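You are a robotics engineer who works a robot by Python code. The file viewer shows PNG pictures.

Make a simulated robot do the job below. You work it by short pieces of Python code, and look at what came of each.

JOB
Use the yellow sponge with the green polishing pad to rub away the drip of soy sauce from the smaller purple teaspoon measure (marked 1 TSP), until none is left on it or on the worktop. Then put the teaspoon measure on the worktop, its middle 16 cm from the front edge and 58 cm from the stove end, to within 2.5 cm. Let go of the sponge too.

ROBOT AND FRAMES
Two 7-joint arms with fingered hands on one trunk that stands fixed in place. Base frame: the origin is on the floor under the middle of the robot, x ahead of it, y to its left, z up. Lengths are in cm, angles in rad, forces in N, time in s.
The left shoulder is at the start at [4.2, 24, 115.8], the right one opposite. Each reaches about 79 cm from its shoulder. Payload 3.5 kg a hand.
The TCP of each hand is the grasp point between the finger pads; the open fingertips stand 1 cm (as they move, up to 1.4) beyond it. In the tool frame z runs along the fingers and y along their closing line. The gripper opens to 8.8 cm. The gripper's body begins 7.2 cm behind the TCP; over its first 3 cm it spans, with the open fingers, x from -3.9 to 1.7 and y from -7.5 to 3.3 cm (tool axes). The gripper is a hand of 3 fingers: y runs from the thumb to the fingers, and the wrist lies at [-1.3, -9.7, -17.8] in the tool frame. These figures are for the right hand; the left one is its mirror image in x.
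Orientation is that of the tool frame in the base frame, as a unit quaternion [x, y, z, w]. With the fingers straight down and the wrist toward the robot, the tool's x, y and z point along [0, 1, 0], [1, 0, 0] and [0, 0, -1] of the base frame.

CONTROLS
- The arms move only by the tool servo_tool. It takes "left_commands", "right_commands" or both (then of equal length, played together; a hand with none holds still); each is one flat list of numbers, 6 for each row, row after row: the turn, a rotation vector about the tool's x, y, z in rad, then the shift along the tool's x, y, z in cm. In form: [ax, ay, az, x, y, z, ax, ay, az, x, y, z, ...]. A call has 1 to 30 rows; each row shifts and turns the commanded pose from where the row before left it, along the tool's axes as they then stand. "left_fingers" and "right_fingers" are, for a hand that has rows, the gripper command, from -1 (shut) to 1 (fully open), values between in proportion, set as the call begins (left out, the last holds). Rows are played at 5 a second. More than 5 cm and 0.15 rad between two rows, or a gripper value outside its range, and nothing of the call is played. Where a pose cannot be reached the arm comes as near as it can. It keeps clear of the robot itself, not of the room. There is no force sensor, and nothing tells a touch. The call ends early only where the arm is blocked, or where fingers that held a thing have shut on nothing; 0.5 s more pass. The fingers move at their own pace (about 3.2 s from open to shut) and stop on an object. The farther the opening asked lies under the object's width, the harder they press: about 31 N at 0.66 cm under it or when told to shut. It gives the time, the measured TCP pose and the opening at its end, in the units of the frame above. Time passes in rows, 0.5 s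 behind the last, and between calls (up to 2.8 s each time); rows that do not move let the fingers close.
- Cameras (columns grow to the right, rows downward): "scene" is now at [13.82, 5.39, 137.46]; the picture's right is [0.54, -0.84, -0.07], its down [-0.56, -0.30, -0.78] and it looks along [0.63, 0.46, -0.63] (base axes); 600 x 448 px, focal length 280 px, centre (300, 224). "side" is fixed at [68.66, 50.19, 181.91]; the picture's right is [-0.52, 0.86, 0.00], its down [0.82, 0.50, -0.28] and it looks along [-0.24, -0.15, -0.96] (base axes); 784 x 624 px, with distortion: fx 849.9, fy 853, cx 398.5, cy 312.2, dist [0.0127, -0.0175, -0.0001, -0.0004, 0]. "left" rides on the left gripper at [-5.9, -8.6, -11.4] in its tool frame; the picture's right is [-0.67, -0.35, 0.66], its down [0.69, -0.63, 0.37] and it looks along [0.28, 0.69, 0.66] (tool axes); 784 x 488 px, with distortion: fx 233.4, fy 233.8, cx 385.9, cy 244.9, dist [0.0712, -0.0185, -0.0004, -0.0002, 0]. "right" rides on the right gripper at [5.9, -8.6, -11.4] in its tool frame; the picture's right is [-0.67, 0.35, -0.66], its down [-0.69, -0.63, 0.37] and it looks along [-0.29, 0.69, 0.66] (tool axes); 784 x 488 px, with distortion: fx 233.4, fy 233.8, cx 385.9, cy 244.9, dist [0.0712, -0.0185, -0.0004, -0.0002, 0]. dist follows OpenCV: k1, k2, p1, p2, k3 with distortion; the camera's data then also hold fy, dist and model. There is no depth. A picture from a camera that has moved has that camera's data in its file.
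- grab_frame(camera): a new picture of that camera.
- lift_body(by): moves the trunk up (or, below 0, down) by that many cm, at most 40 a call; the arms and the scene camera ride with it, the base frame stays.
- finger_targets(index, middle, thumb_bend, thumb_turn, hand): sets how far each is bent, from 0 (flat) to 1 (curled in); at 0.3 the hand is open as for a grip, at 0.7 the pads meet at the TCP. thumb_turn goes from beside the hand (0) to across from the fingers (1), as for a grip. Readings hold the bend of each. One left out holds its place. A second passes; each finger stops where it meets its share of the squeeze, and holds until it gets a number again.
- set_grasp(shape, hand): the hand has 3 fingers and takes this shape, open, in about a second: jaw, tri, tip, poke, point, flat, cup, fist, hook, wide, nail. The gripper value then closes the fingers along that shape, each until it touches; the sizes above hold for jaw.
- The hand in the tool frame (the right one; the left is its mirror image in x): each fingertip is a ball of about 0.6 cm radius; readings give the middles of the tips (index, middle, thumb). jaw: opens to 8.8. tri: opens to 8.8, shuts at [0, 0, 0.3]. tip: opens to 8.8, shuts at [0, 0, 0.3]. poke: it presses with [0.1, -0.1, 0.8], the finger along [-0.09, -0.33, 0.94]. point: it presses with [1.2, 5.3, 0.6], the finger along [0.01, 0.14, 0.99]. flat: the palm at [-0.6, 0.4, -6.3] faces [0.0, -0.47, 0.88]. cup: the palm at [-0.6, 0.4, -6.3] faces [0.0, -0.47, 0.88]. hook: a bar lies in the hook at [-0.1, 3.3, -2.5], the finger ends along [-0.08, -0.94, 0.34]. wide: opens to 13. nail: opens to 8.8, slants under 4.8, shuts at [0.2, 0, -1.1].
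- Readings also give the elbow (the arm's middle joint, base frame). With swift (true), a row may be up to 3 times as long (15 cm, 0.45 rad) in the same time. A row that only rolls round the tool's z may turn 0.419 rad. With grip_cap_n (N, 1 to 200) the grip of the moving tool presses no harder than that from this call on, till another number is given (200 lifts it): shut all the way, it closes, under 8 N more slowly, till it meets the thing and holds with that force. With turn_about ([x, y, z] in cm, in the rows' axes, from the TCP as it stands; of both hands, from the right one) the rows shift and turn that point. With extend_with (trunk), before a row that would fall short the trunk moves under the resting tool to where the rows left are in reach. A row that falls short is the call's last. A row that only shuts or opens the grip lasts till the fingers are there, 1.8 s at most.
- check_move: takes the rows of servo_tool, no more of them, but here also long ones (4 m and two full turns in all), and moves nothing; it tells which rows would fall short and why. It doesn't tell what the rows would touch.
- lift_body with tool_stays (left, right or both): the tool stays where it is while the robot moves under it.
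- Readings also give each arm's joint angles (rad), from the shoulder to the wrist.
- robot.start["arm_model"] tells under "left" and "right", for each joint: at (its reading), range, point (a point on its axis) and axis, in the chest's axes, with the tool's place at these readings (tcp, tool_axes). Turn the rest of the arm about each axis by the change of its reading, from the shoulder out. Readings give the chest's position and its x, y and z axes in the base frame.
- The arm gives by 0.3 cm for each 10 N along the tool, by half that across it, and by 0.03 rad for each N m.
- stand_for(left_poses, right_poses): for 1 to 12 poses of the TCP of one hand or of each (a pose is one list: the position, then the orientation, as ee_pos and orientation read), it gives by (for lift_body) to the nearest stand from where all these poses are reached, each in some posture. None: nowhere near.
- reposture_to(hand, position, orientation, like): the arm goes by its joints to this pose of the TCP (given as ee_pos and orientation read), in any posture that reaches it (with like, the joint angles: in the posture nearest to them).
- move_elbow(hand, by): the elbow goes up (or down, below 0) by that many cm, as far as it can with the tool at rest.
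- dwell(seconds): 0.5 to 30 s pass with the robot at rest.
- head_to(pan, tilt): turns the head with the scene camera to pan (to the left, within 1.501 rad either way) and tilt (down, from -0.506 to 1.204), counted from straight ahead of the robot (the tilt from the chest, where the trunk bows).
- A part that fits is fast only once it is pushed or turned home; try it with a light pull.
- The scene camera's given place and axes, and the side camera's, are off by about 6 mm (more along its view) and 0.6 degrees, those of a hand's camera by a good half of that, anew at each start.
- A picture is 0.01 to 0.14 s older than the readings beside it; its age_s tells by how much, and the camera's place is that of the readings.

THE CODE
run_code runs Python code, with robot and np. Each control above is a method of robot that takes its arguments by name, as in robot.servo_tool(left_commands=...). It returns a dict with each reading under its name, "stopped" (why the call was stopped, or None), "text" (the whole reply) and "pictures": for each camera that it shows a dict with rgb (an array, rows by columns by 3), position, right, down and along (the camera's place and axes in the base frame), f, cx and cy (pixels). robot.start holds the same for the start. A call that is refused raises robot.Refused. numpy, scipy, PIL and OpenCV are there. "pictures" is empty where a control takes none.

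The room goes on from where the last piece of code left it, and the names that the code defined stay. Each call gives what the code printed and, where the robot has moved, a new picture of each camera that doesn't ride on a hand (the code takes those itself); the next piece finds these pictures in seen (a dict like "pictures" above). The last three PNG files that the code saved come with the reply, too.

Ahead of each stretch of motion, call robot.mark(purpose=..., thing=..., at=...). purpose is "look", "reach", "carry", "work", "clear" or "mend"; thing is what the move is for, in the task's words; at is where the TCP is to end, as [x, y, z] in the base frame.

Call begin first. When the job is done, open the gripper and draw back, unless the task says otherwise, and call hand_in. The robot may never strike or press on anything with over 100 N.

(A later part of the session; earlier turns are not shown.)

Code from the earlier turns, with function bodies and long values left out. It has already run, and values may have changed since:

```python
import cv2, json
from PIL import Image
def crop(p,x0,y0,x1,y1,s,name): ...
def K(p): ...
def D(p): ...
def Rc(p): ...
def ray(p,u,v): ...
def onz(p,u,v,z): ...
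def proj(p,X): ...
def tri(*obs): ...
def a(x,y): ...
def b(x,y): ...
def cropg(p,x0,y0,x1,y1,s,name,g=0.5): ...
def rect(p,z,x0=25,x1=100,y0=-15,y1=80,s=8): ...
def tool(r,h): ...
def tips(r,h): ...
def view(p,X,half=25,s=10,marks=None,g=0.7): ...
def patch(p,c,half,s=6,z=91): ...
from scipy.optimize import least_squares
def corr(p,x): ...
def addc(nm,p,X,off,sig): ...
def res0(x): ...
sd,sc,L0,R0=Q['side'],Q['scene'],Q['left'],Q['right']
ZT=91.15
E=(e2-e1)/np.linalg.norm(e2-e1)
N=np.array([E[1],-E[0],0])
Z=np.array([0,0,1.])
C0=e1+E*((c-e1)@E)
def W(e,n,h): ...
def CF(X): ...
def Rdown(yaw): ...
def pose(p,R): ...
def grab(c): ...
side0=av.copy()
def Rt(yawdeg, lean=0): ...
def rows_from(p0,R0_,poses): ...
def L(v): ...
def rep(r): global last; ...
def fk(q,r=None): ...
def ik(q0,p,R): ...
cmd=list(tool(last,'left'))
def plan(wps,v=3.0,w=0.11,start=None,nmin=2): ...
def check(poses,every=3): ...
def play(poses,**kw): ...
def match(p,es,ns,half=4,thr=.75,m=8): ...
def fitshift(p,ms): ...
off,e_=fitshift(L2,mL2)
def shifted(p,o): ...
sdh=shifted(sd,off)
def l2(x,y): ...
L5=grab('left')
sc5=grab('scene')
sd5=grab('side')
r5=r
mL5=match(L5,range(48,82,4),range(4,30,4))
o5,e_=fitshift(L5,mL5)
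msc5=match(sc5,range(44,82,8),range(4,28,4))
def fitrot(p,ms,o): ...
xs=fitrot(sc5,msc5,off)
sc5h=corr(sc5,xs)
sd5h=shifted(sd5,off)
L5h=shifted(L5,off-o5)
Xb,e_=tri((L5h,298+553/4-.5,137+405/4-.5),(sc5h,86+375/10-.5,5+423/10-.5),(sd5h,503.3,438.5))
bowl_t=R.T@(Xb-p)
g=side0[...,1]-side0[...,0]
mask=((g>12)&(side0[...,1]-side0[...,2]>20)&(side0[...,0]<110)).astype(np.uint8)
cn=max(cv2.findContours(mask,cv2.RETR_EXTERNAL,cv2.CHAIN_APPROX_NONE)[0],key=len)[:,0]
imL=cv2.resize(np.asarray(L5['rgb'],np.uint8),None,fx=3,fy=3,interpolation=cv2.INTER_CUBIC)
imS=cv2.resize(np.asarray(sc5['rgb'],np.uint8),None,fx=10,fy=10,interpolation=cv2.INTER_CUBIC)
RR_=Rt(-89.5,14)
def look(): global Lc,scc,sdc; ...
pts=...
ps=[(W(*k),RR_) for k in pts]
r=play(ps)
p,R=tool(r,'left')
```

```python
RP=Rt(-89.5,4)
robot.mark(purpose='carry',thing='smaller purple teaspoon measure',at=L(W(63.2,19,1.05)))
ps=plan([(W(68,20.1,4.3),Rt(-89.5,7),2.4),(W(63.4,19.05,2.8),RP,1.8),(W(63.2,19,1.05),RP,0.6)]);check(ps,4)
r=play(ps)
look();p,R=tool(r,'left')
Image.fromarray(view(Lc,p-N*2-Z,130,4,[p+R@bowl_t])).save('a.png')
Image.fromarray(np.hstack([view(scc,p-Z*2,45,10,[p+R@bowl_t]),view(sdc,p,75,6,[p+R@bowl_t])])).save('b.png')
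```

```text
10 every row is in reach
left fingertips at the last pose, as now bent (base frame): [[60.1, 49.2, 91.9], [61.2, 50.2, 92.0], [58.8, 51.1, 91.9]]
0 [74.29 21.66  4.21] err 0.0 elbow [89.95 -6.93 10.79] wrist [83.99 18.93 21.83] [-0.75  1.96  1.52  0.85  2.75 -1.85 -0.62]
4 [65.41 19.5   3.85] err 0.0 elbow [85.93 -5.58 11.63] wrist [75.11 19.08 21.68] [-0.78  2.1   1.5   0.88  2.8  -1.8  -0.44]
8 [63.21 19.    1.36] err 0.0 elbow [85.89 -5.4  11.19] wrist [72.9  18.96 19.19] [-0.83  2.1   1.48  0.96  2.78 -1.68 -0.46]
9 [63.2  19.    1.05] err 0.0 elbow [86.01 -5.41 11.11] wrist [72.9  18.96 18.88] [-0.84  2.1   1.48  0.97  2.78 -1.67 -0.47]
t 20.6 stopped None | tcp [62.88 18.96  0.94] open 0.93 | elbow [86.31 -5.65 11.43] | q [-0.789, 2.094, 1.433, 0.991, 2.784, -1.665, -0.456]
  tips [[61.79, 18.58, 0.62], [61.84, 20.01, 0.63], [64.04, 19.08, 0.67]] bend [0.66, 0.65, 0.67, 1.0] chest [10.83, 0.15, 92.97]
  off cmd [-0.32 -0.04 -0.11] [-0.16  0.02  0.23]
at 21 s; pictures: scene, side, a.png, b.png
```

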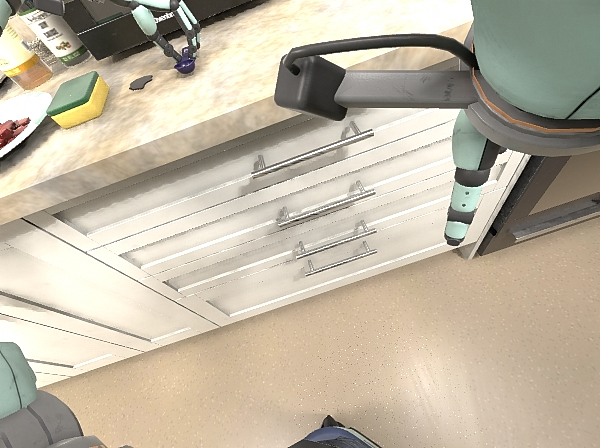

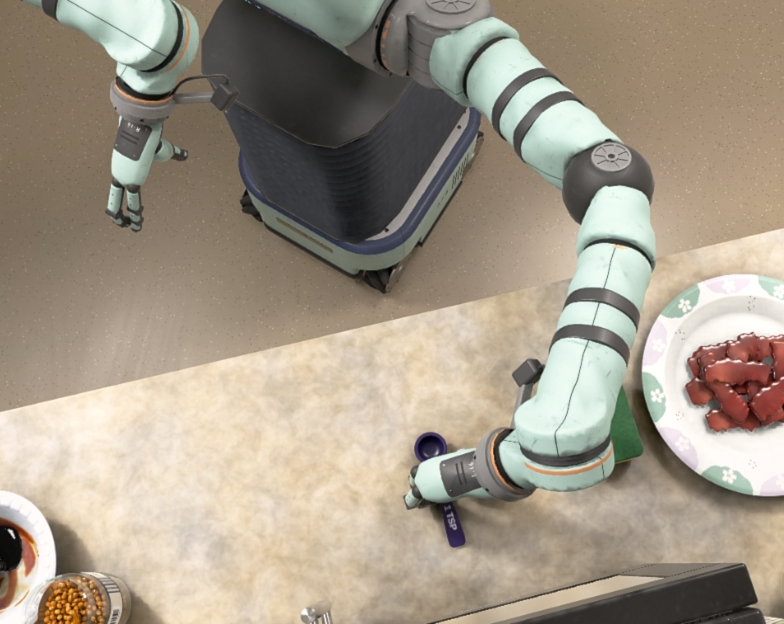

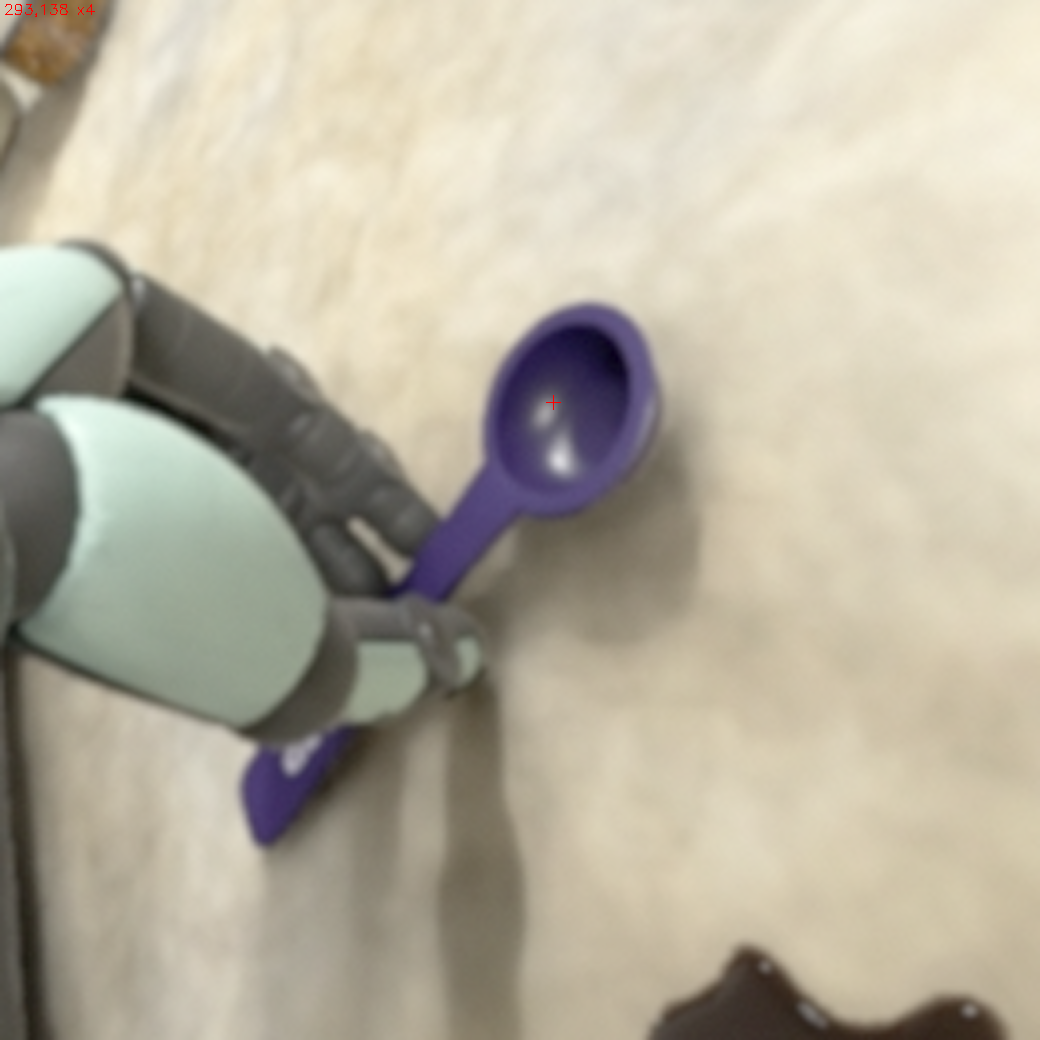

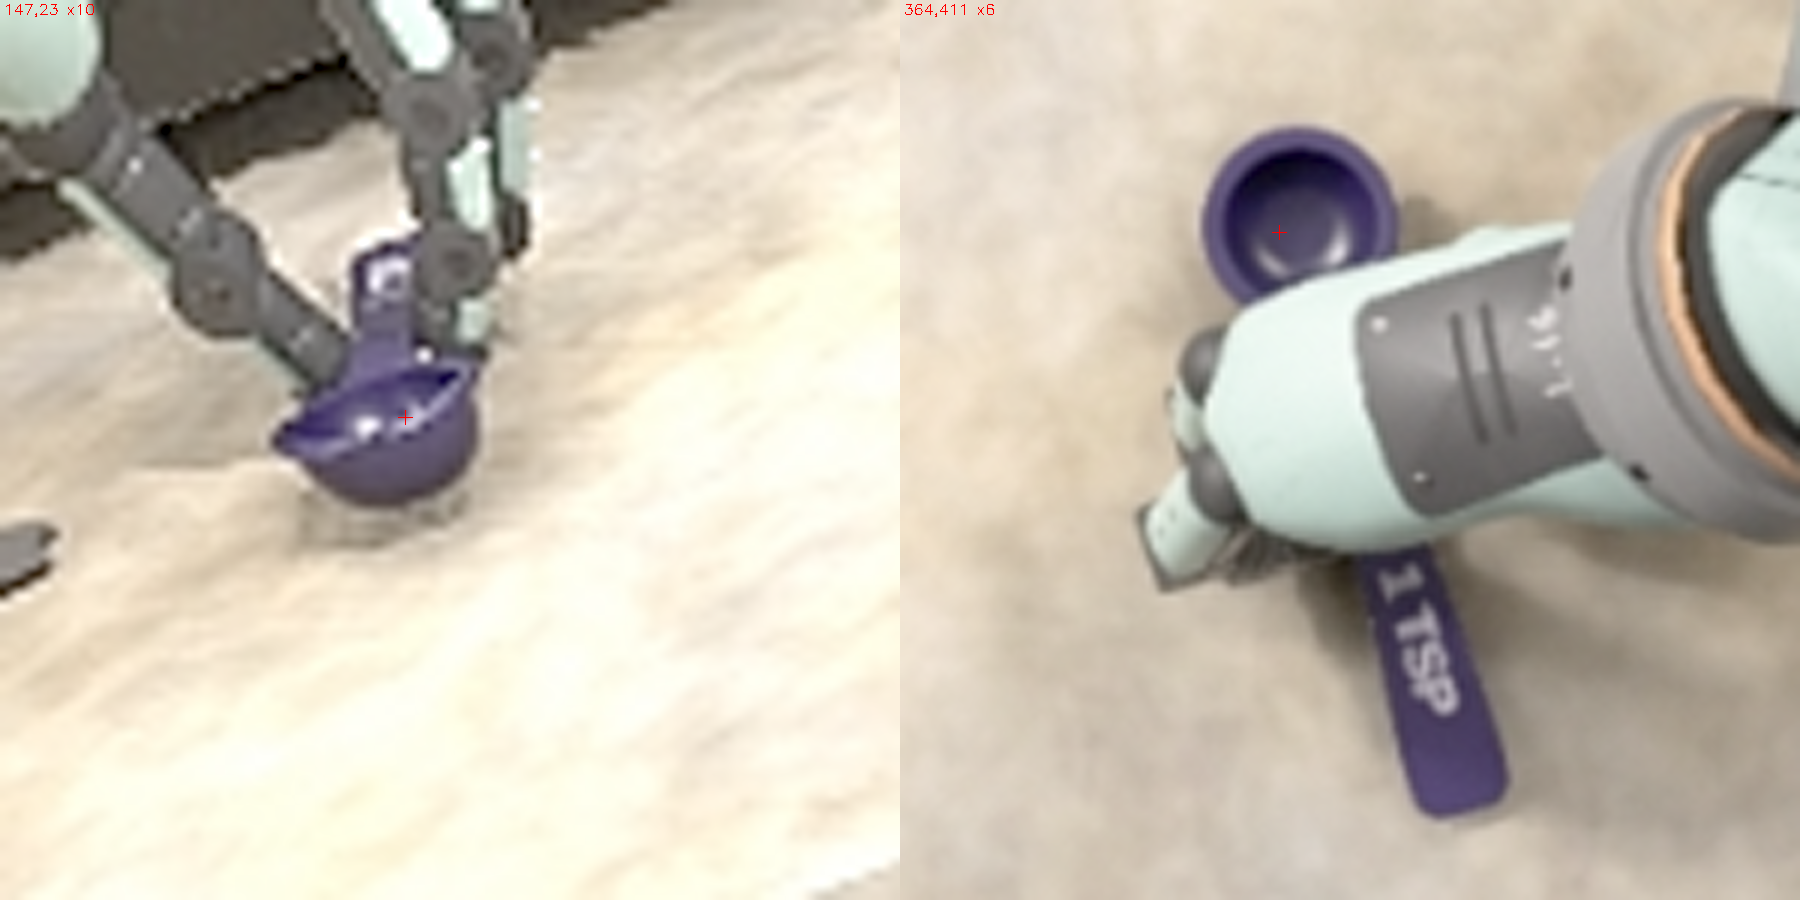

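```python
RG=Rt(-0.4,0);print(CF(C0+RG[:,1]))
RG=Rt(0.4,0);print(CF(C0+RG[:,1]))
ps=plan([(W(63.2,19,3.6),RP,1.0),(W(66,18.3,6.3),Rt(-72,3),2.5),(W(80.6,16.25,6.3),RG,2.5)],w=0.125);check(ps,3)
ps2=plan([(W(80.6,16.25,2.2),RG),(W(71.7,18,2),RG)],start=ps[-1]);check(ps+ps2,30)
```

```text
[-0.01  1.    0.  ]
[0.01 1.   0.  ]
17 every row is in reach
left fingertips at the last pose, as now bent (base frame): [[46.5, 61.2, 97.2], [45.5, 62.2, 97.2], [44.6, 60.0, 97.2]]
0 [63.2 19.   1.5] err 0.0 elbow [85.82 -5.44 11.36] wrist [72.9  18.95 19.33] [-0.79  2.1   1.43  0.96  2.8  -1.68 -0.46]
3 [63.64 18.88  4.59] err 0.0 elbow [85.38 -5.58 12.07] wrist [73.38 18.41 22.39] [-0.72  2.12  1.45  0.91  2.78 -1.77 -0.35]
6 [67.45 18.02  6.3 ] err 0.0 elbow [90.67 -7.34 10.86] wrist [76.67 14.09 23.94] [-0.61  1.93  1.49  1.19  2.46 -1.68  0.11]
9 [71.22 17.37  6.3 ] err 0.0 elbow [93.97 -8.85  9.31] wrist [78.79 10.7  23.91] [-0.59  1.8   1.55  1.39  2.23 -1.71  0.52]
12 [75.33 16.79  6.3 ] err 0.0 elbow [ 96.06 -10.17   8.36] wrist [80.31  8.12 23.96] [-0.62  1.71  1.62  1.51  2.08 -1.83  0.93]
15 [79.81 16.32  6.3 ] err 0.0 elbow [ 97.37 -11.29   8.12] wrist [81.58  6.67 24.07] [-0.69  1.66  1.7   1.57  2.01 -2.01  1.31]
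16 [80.6  16.25  6.3 ] err 0.0 elbow [ 97.53 -11.45   8.14] wrist [81.8   6.56 24.09] [-0.7   1.65  1.71  1.57  2.01 -2.05  1.37]
23 every row is in reach
left fingertips at the last pose, as now bent (base frame): [[54.0, 56.2, 92.9], [53.0, 57.2, 92.9], [52.1, 55.0, 92.9]]
0 [63.2 19.   1.5] err 0.0 elbow [85.82 -5.44 11.36] wrist [72.9  18.95 19.33] [-0.79  2.1   1.43  0.96  2.8  -1.68 -0.46]
22 [71.7 18.   2. ] err 0.0 elbow [93.68 -8.75  9.61] wrist [72.9   8.3  19.79] [-0.73  1.81  1.55  1.6   1.9  -1.85  1.5 ]
at 21 s; pictures: scene, side
```

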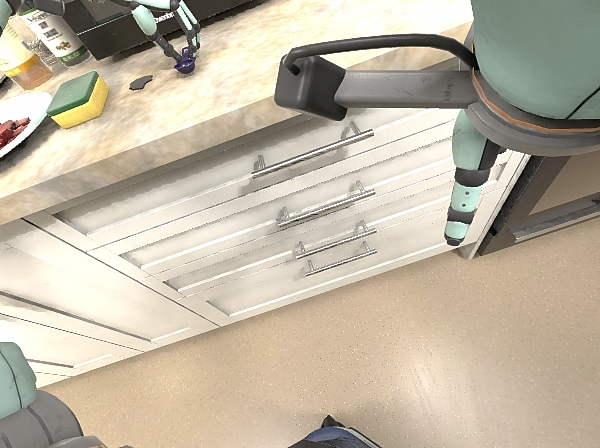

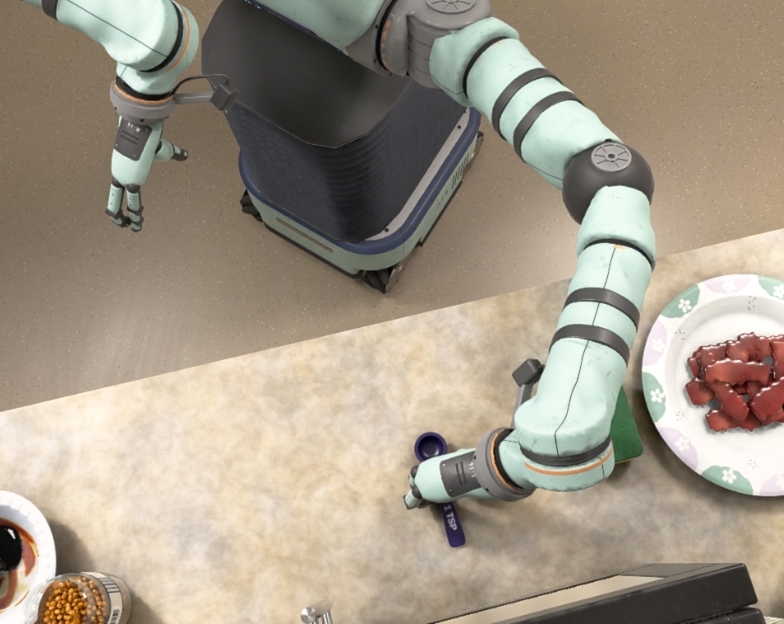

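```python
robot.mark(purpose='clear',thing='smaller purple teaspoon measure',at=L(W(63.2,19,3.6)))
r=play([(W(63.2,19,1.08),RP),(W(63.2,19,1.12),RP)],left_fingers=-0.35)
if r['left_opening']>1.8:
    robot.mark(purpose='reach',thing='yellow sponge with the green polishing pad',at=L(W(80.6,16.25,2.0)))
    ps=plan([(W(63.2,19,3.6),RP,1.2),(W(66,18.3,6.0),Rt(-72,3),2.5),(W(80.7,16.25,5.8),RG,2.5)],w=0.125)
    r=play(ps,left_fingers=1)
    r=robot.set_grasp(shape='wide',hand='left');rep(r);print(r['left_fingertips'])
look();p,R=tool(r,'left')
spc=np.array([W(80.55+i*3.22,16.25+j*4.7,3.1) for i in(-1,1) for j in(-1,1)])
Image.fromarray(view(Lc,p-Z*2,200,3,spc)).save('a.png')
Image.fromarray(np.hstack([view(scc,W(78,16,3),75,6,spc),view(sdc,W(66,19,0),75,6)])).save('b.png')
```

```text
t 22.0 stopped None | tcp [62.9  18.96  0.95] open 3.02 | elbow [86.31 -5.65 11.43] | q [-0.789, 2.094, 1.433, 0.99, 2.784, -1.665, -0.456]
  tips [[60.91, 18.49, 0.65], [60.89, 20.01, 0.71], [65.09, 19.05, 0.8]] bend [0.57, 0.57, 0.56, 1.0] chest [10.83, 0.15, 92.97]
  off cmd [-0.3  -0.04 -0.17] [-0.16  0.02  0.23]
t 26.0 stopped None | tcp [80.57 16.24  6.  ] open 8.65 | elbow [ 97.96 -11.76   7.99] | q [-0.717, 1.651, 1.726, 1.588, 2.012, -2.051, 1.384]
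  tips [[80.15, 21.3, 5.82], [81.5, 21.19, 5.63], [80.47, 11.2, 5.98]] bend [0.3, 0.3, 0.33, 0.97] chest [10.74, 0.23, 93.06]
  off cmd [-0.13 -0.01  0.2 ] [ 0.19  0.17 -0.13]
t 26.9 stopped None | tcp [80.7  16.32  5.92] open 12.95 | elbow [ 97.81 -11.98   8.4 ] | q [-0.716, 1.651, 1.724, 1.583, 2.011, -2.049, 1.379]
  tips [[80.24, 23.3, 7.08], [81.71, 23.29, 6.89], [80.87, 9.34, 7.17]] bend [0.13, 0.16, 0.0, 1.0] chest [10.73, 0.23, 93.06]
[[-0.51, 6.97, -1.2], [0.96, 6.97, -1.01], [0.23, -6.99, -1.21]]
at 27 s; pictures: scene, side, a.png, b.png
```

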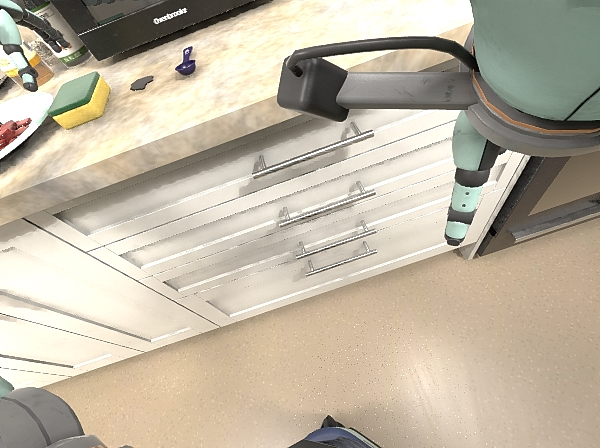

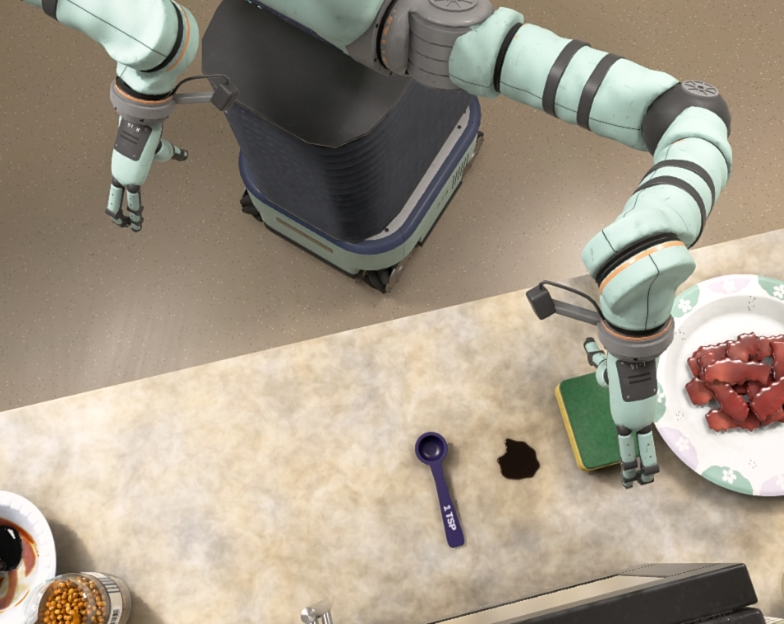

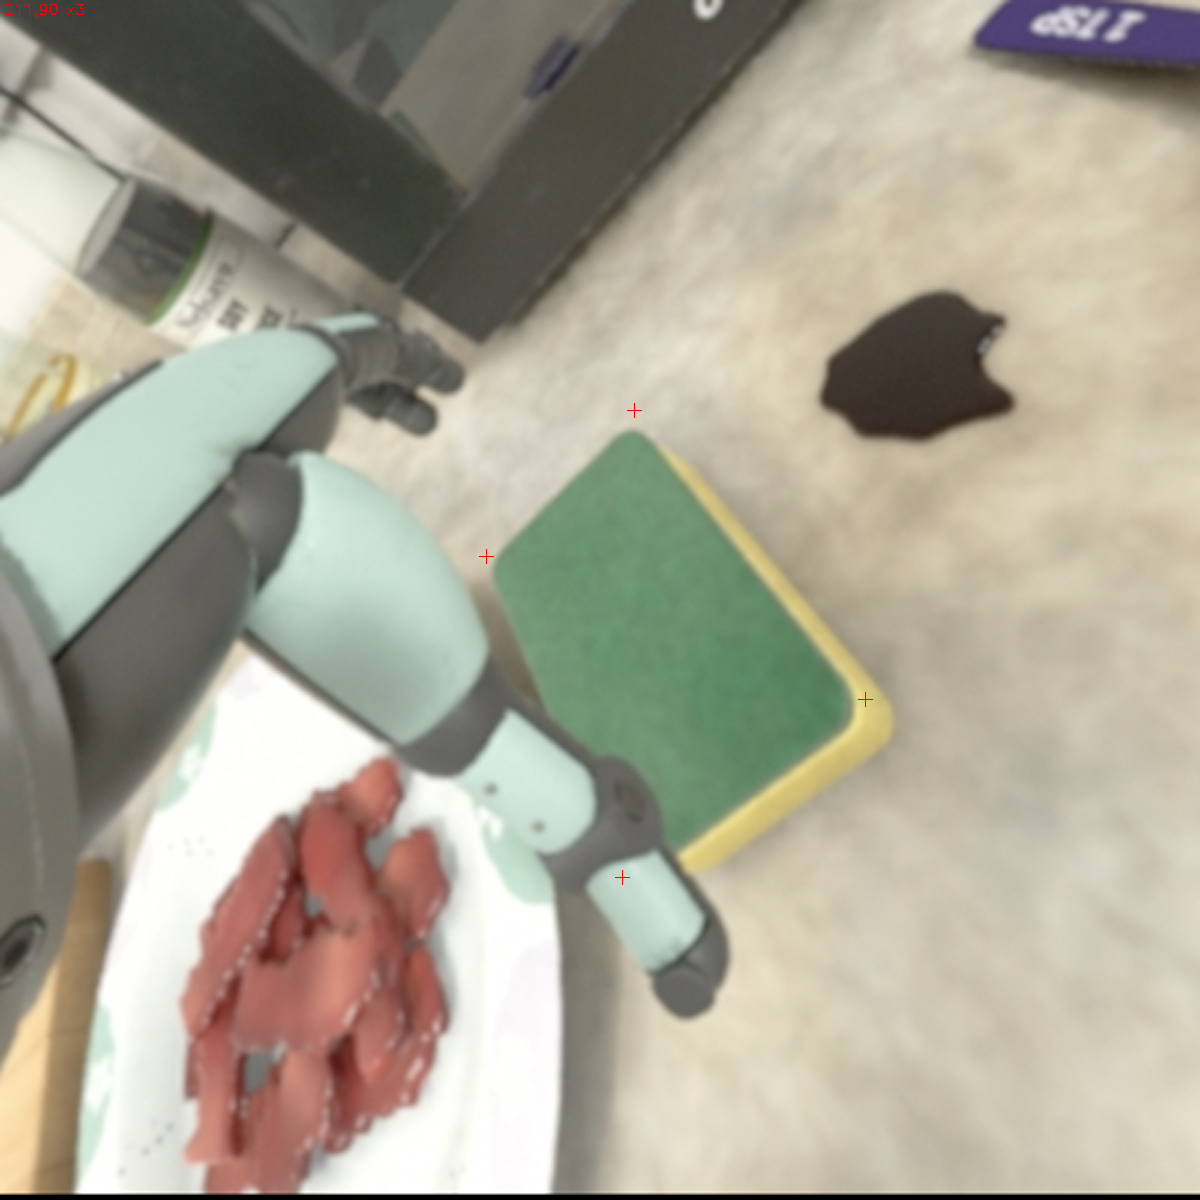

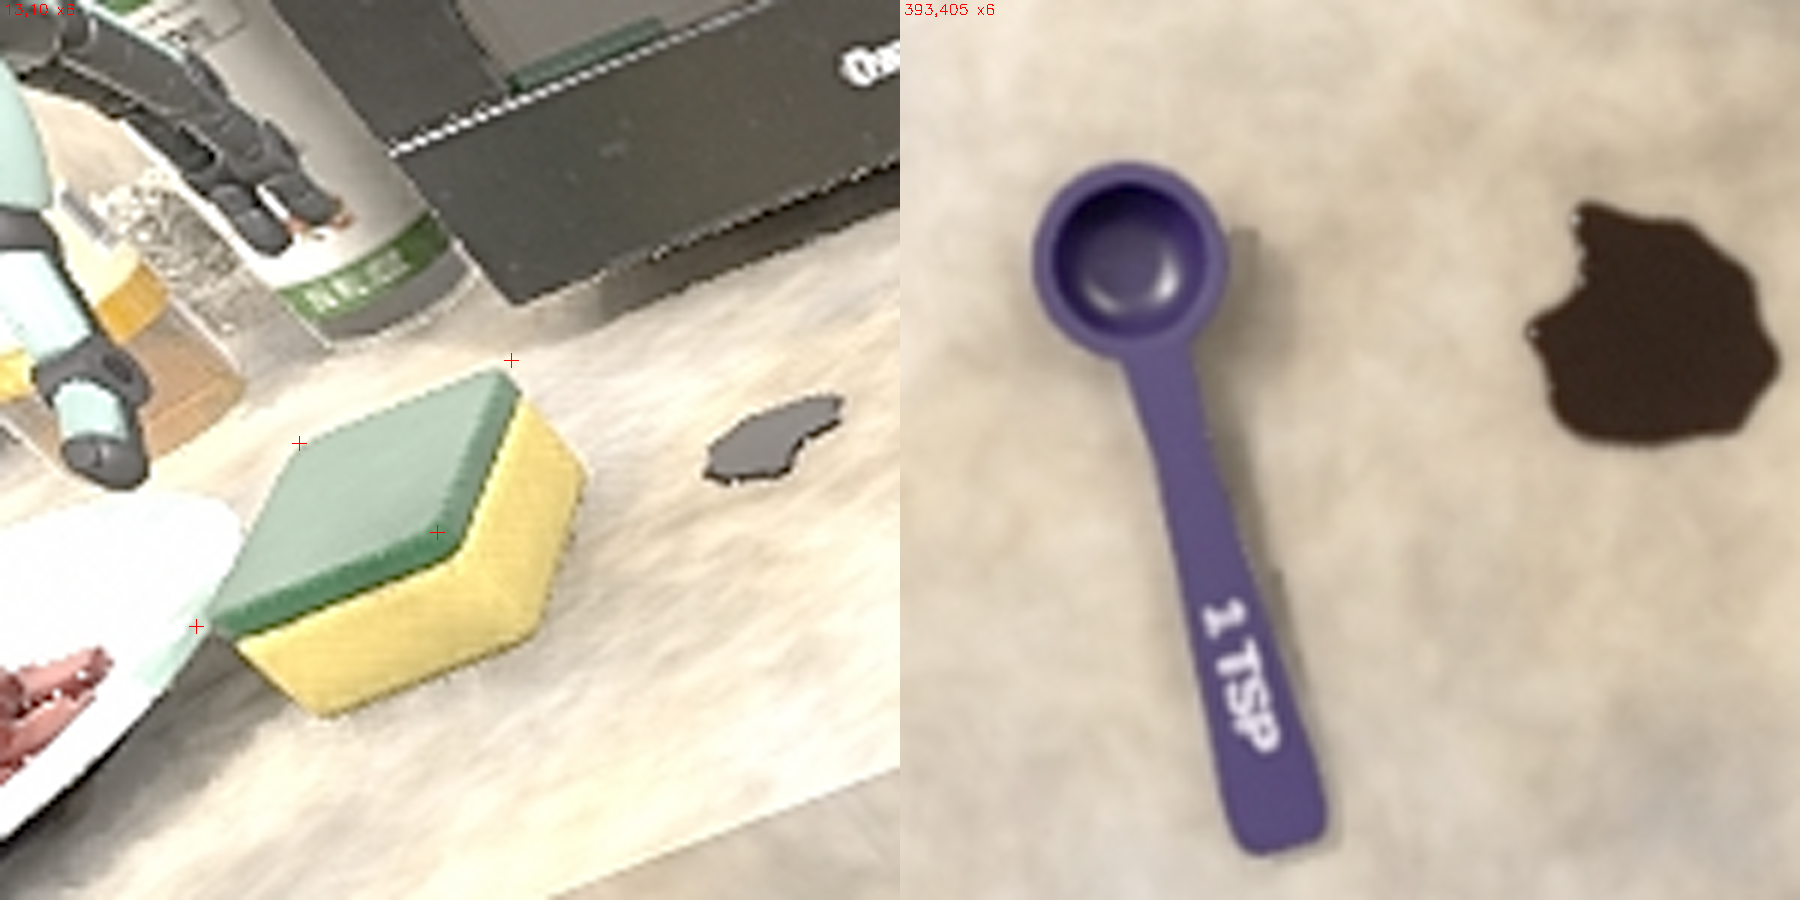

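```python
r=play(plan([(W(80.5,16.12,1.9),RG)],v=1.2),left_fingers=0.8)
r=play([tuple(cmd)]*3,left_fingers=-1,grip_cap_n=22);print(r['left_fingertips'])
look();p,R=tool(r,'left');rS=r
crop(Lc,0,0,784,488,2,'a.png')
Image.fromarray(np.hstack([view(scc,W(78,16,3),75,6,spc),view(sdc,W(79,16,3),75,6,spc)])).save('b.png')
```

```text
t 28.5 stopped None | tcp [80.32 16.13  2.05] open 11.85 | elbow [ 98.81 -12.63   7.24] | q [-0.714, 1.588, 1.609, 1.684, 1.937, -1.904, 1.367]
  tips [[79.87, 22.53, 2.62], [81.25, 22.57, 2.6], [80.23, 9.66, 2.93]] bend [0.19, 0.2, 0.0, 1.0] chest [10.73, 0.23, 93.06]
  off cmd [-0.18  0.01  0.15] [ 0.3   0.12 -0.02]
t 33.6 stopped None | tcp [80.25 16.08  2.26] open 4.94 | elbow [ 99.26 -12.78   7.44] | q [-0.716, 1.593, 1.613, 1.674, 1.944, -1.913, 1.365]
  tips [[79.63, 17.42, 2.02], [81.05, 17.64, 2.02], [80.23, 12.97, 1.89]] bend [0.65, 0.62, 0.36, 1.0] chest [10.6, 0.08, 93.01]
  off cmd [-0.25 -0.04  0.36] [ 0.45  0.19 -0.02]
[[-0.63, 1.34, 0.23], [0.79, 1.57, 0.23], [0.01, -3.11, 0.39]]
at 34 s; pictures: scene, side, a.png, b.png
```

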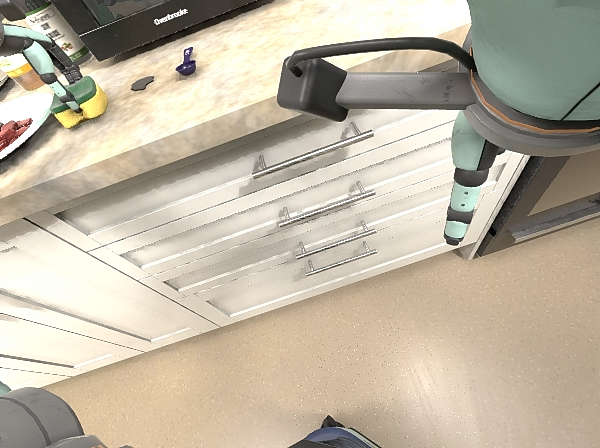

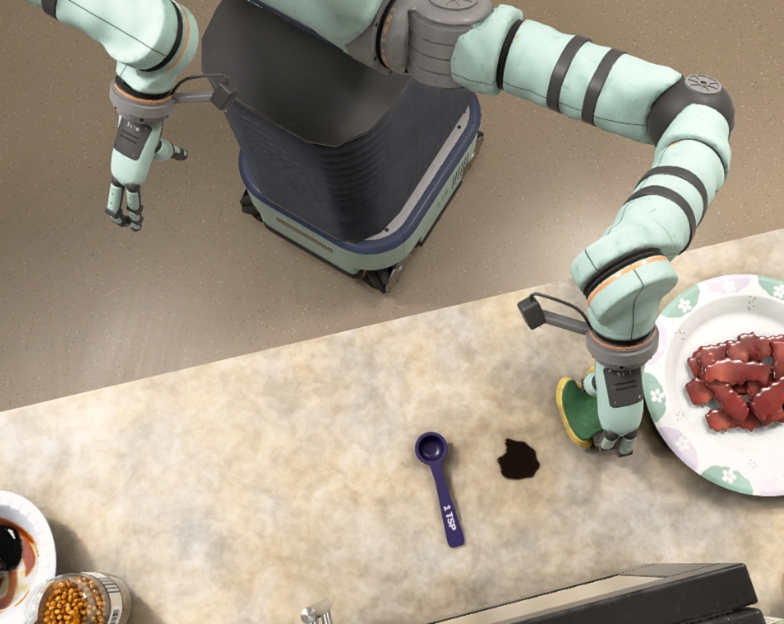

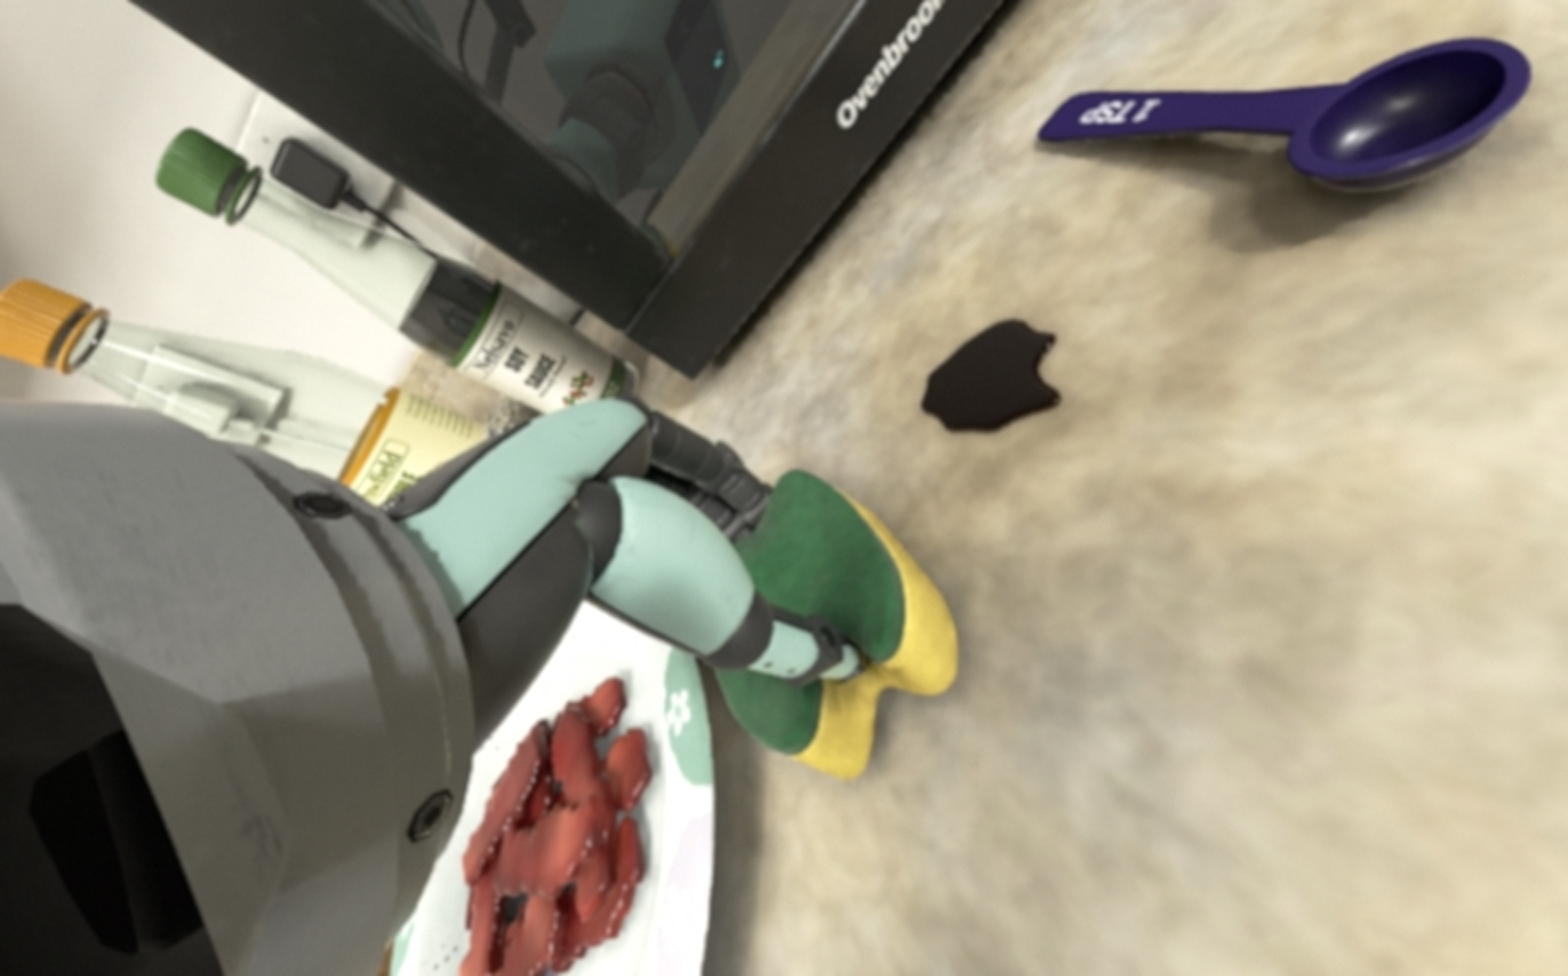

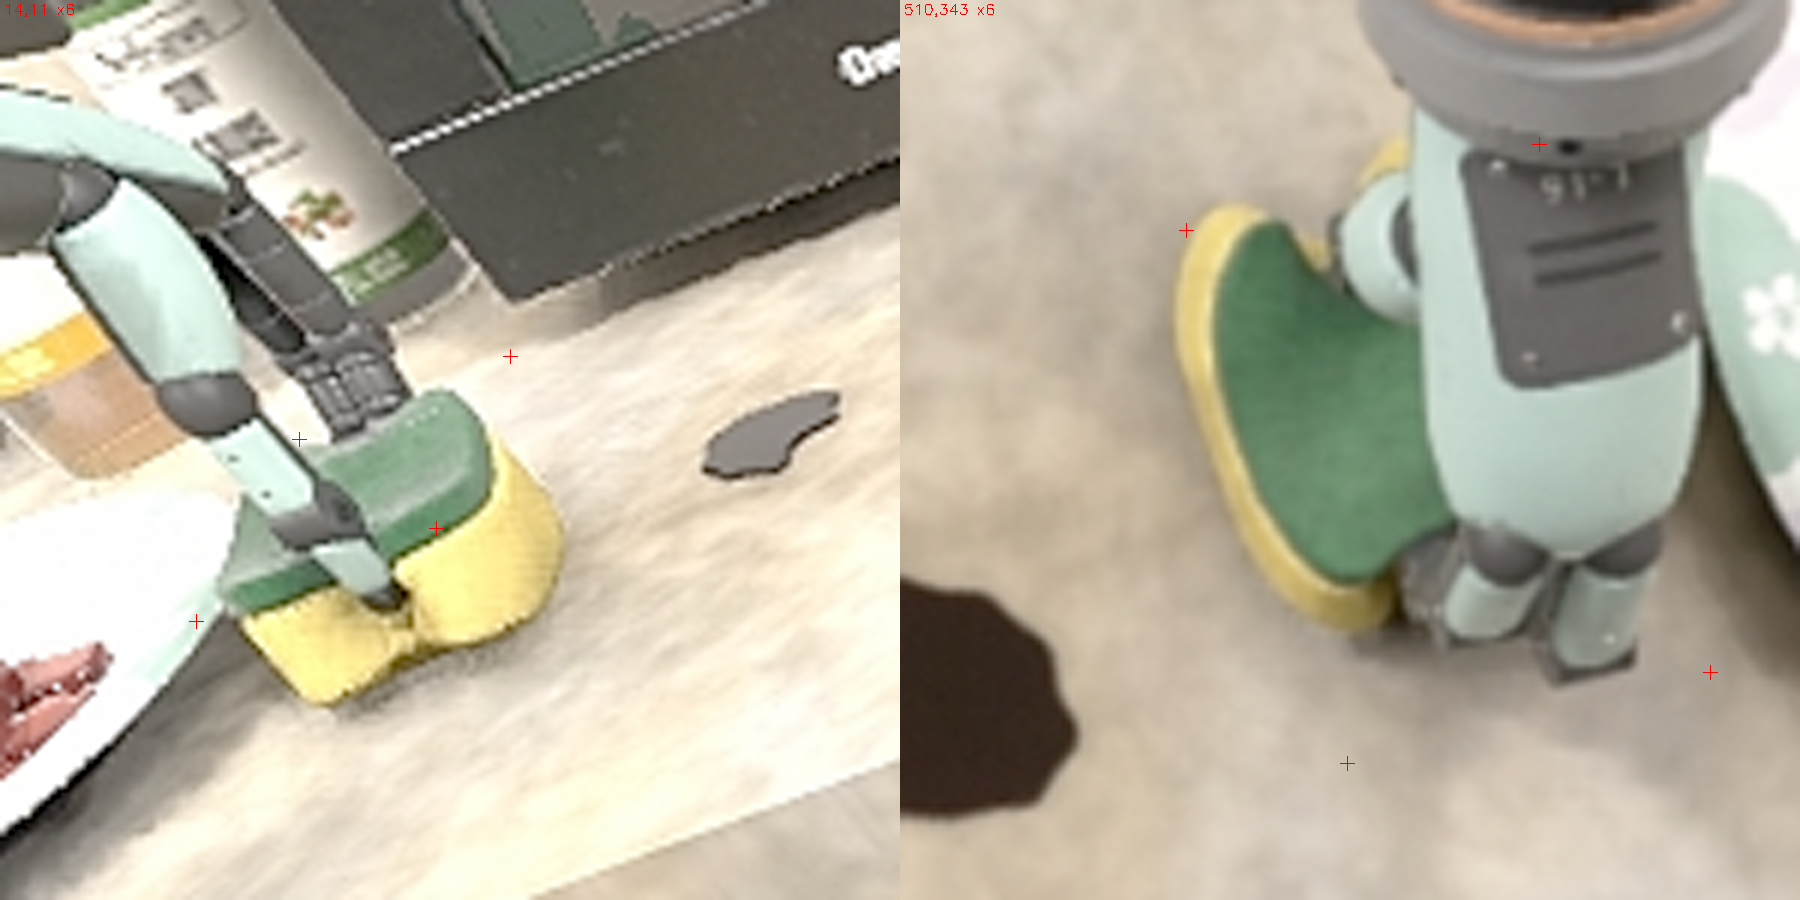

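```python
robot.mark(purpose='carry',thing='yellow sponge with the green polishing pad',at=L(W(71.8,19.1,1.7)))
ps=plan([(W(79.6,16.4,3.5),RG,1.2),(W(72.6,18.9,3.6),RG,2.2),(W(71.8,19.1,1.7),RG,0.8)])
r=play(ps)
look();p,R=tool(r,'left')
crop(Lc,0,0,784,488,2,'a.png')
Image.fromarray(np.hstack([view(scc,W(74,16,2),75,6),view(sdc,W(74,16,3),75,6)])).save('b.png')
```

```text
t 35.8 stopped None | tcp [71.77 18.79  2.14] open 0.0 | elbow [93.21 -8.67  9.75] | q [-0.731, 1.84, 1.546, 1.55, 1.901, -1.838, 1.468]
  tips [[71.3, 18.51, 1.89], [72.76, 18.88, 1.61], [72.03, 17.14, 1.95]] bend [0.72, 0.71, 0.6, 1.0] chest [10.61, 0.1, 93.02]
  off cmd [-0.03 -0.31  0.44] [0.45 0.19 0.13]
at 36 s; pictures: scene, side, a.png, b.png
```

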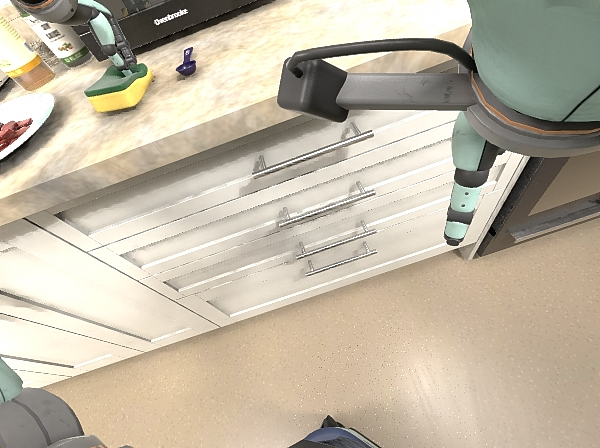

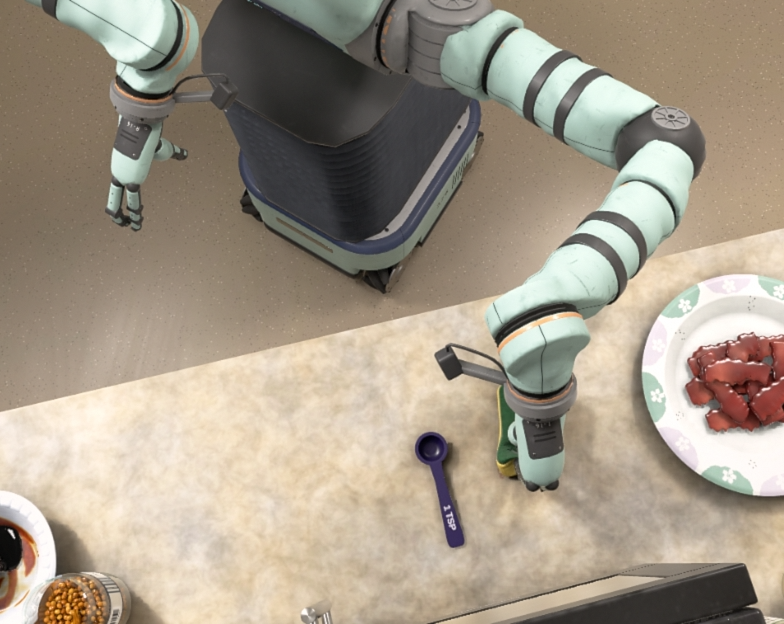

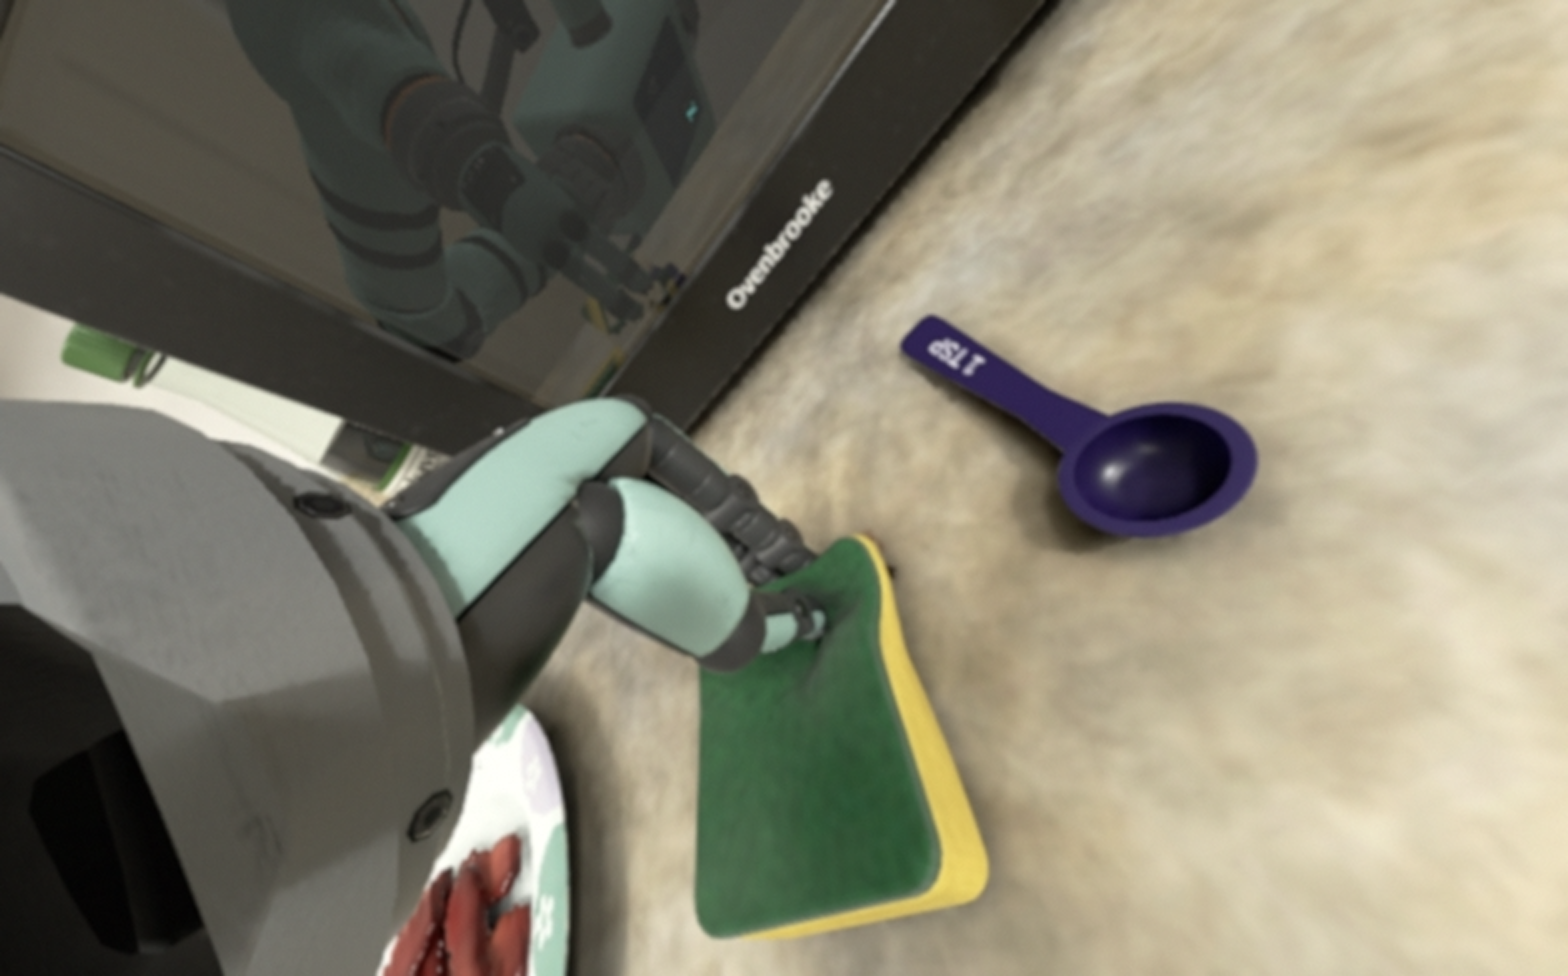

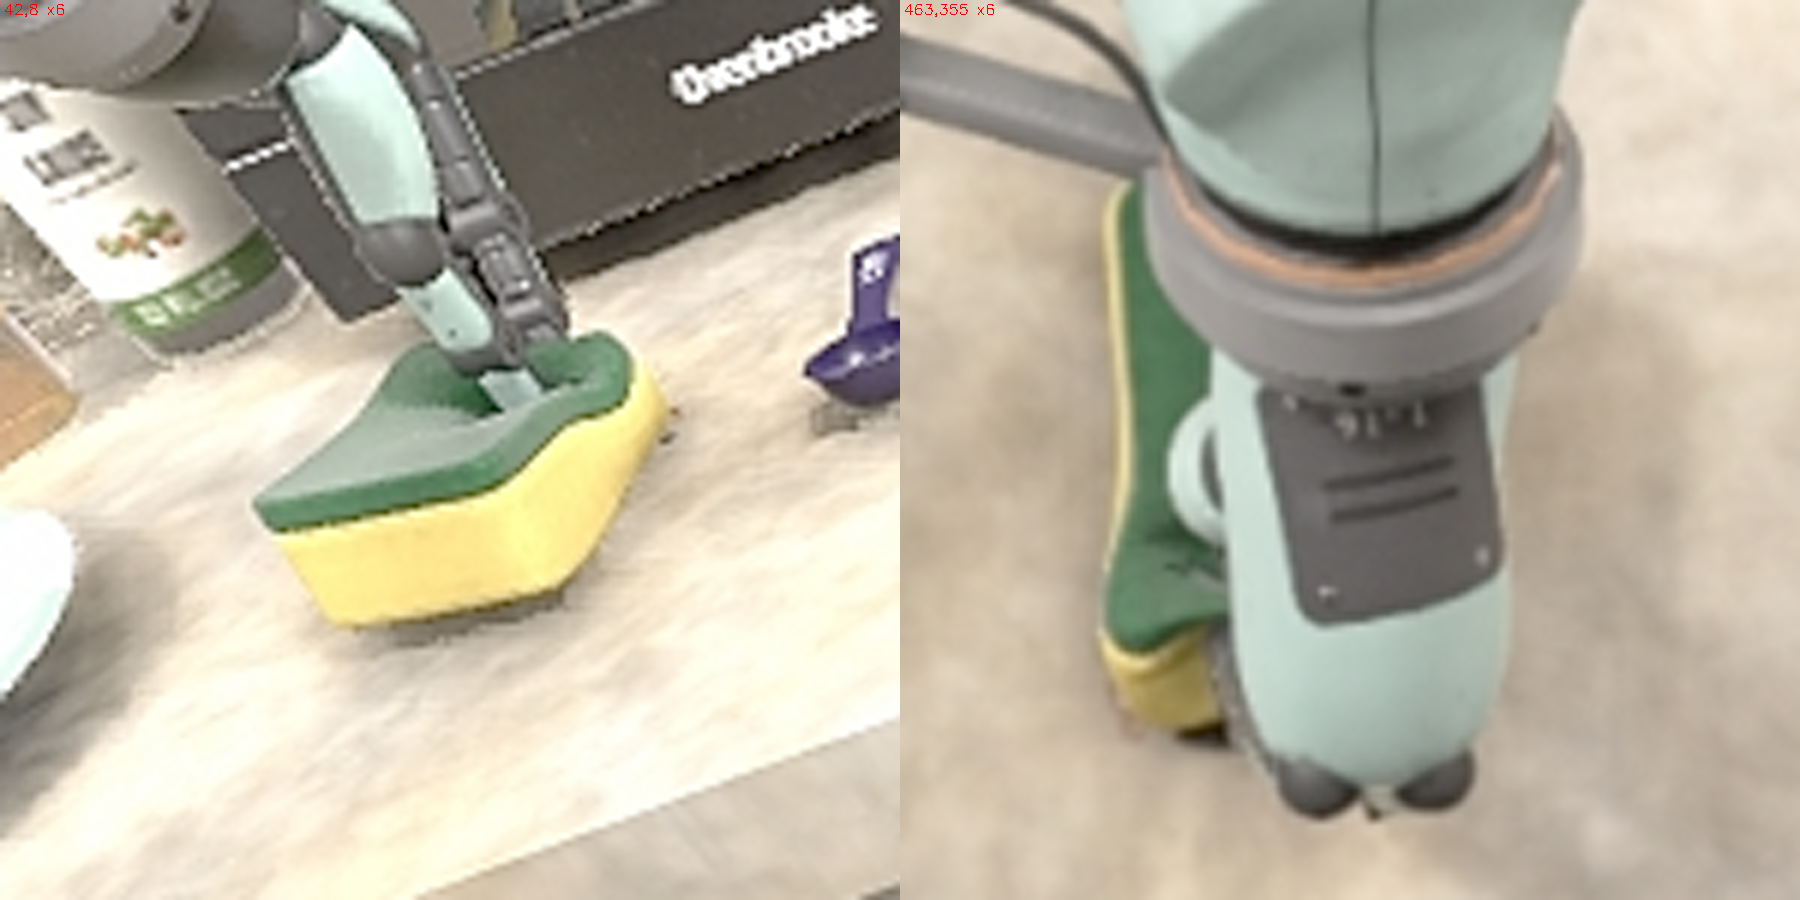

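```python
c1=onz(Lc,693/2,945/2,ZT+3.1);c2=onz(Lc,950/2,888/2,ZT+3.1);print(CF(c1),CF(c2))
u=(c1-c2)/np.linalg.norm(c1-c2);ax=np.array([u[1],-u[0],0]);cen=CF((c1+c2)/2+4.7*ax);yw=np.degrees(np.arctan2(ax@E,ax@N));print(cen,yw)
robot.mark(purpose='mend',thing='yellow sponge with the green polishing pad',at=L(W(cen[0],cen[1],1.5)))
ps=plan([(W(71.8,19.0,4.3),RG,0.8),(W(cen[0],cen[1],5.0),Rt(yw),0.8)])
r=play(ps,left_fingers=0.85)
look();p,R=tool(r,'left')
crop(Lc,0,0,784,488,2,'a.png')
Image.fromarray(np.hstack([view(scc,W(74,16,2),75,6),view(sdc,W(74,16,3),75,6)])).save('b.png')
```

```text
[78.25 11.93  3.1 ] [71.15 10.42  3.1 ]
[73.72 15.77  3.1 ] -12.000172725119441
t 38.3 stopped None | tcp [73.58 15.82  5.15] open 12.08 | elbow [ 96.01 -10.6    9.17] | q [-0.745, 1.735, 1.705, 1.623, 2.026, -1.894, 1.257]
  tips [[71.78, 22.13, 5.96], [73.21, 22.54, 5.83], [75.03, 9.28, 6.01]] bend [0.17, 0.19, 0.0, 1.0] chest [10.73, 0.16, 92.9]
  off cmd [-0.14  0.05  0.15] [0.01 0.26 0.14]
at 38 s; pictures: scene, side, a.png, b.png
```

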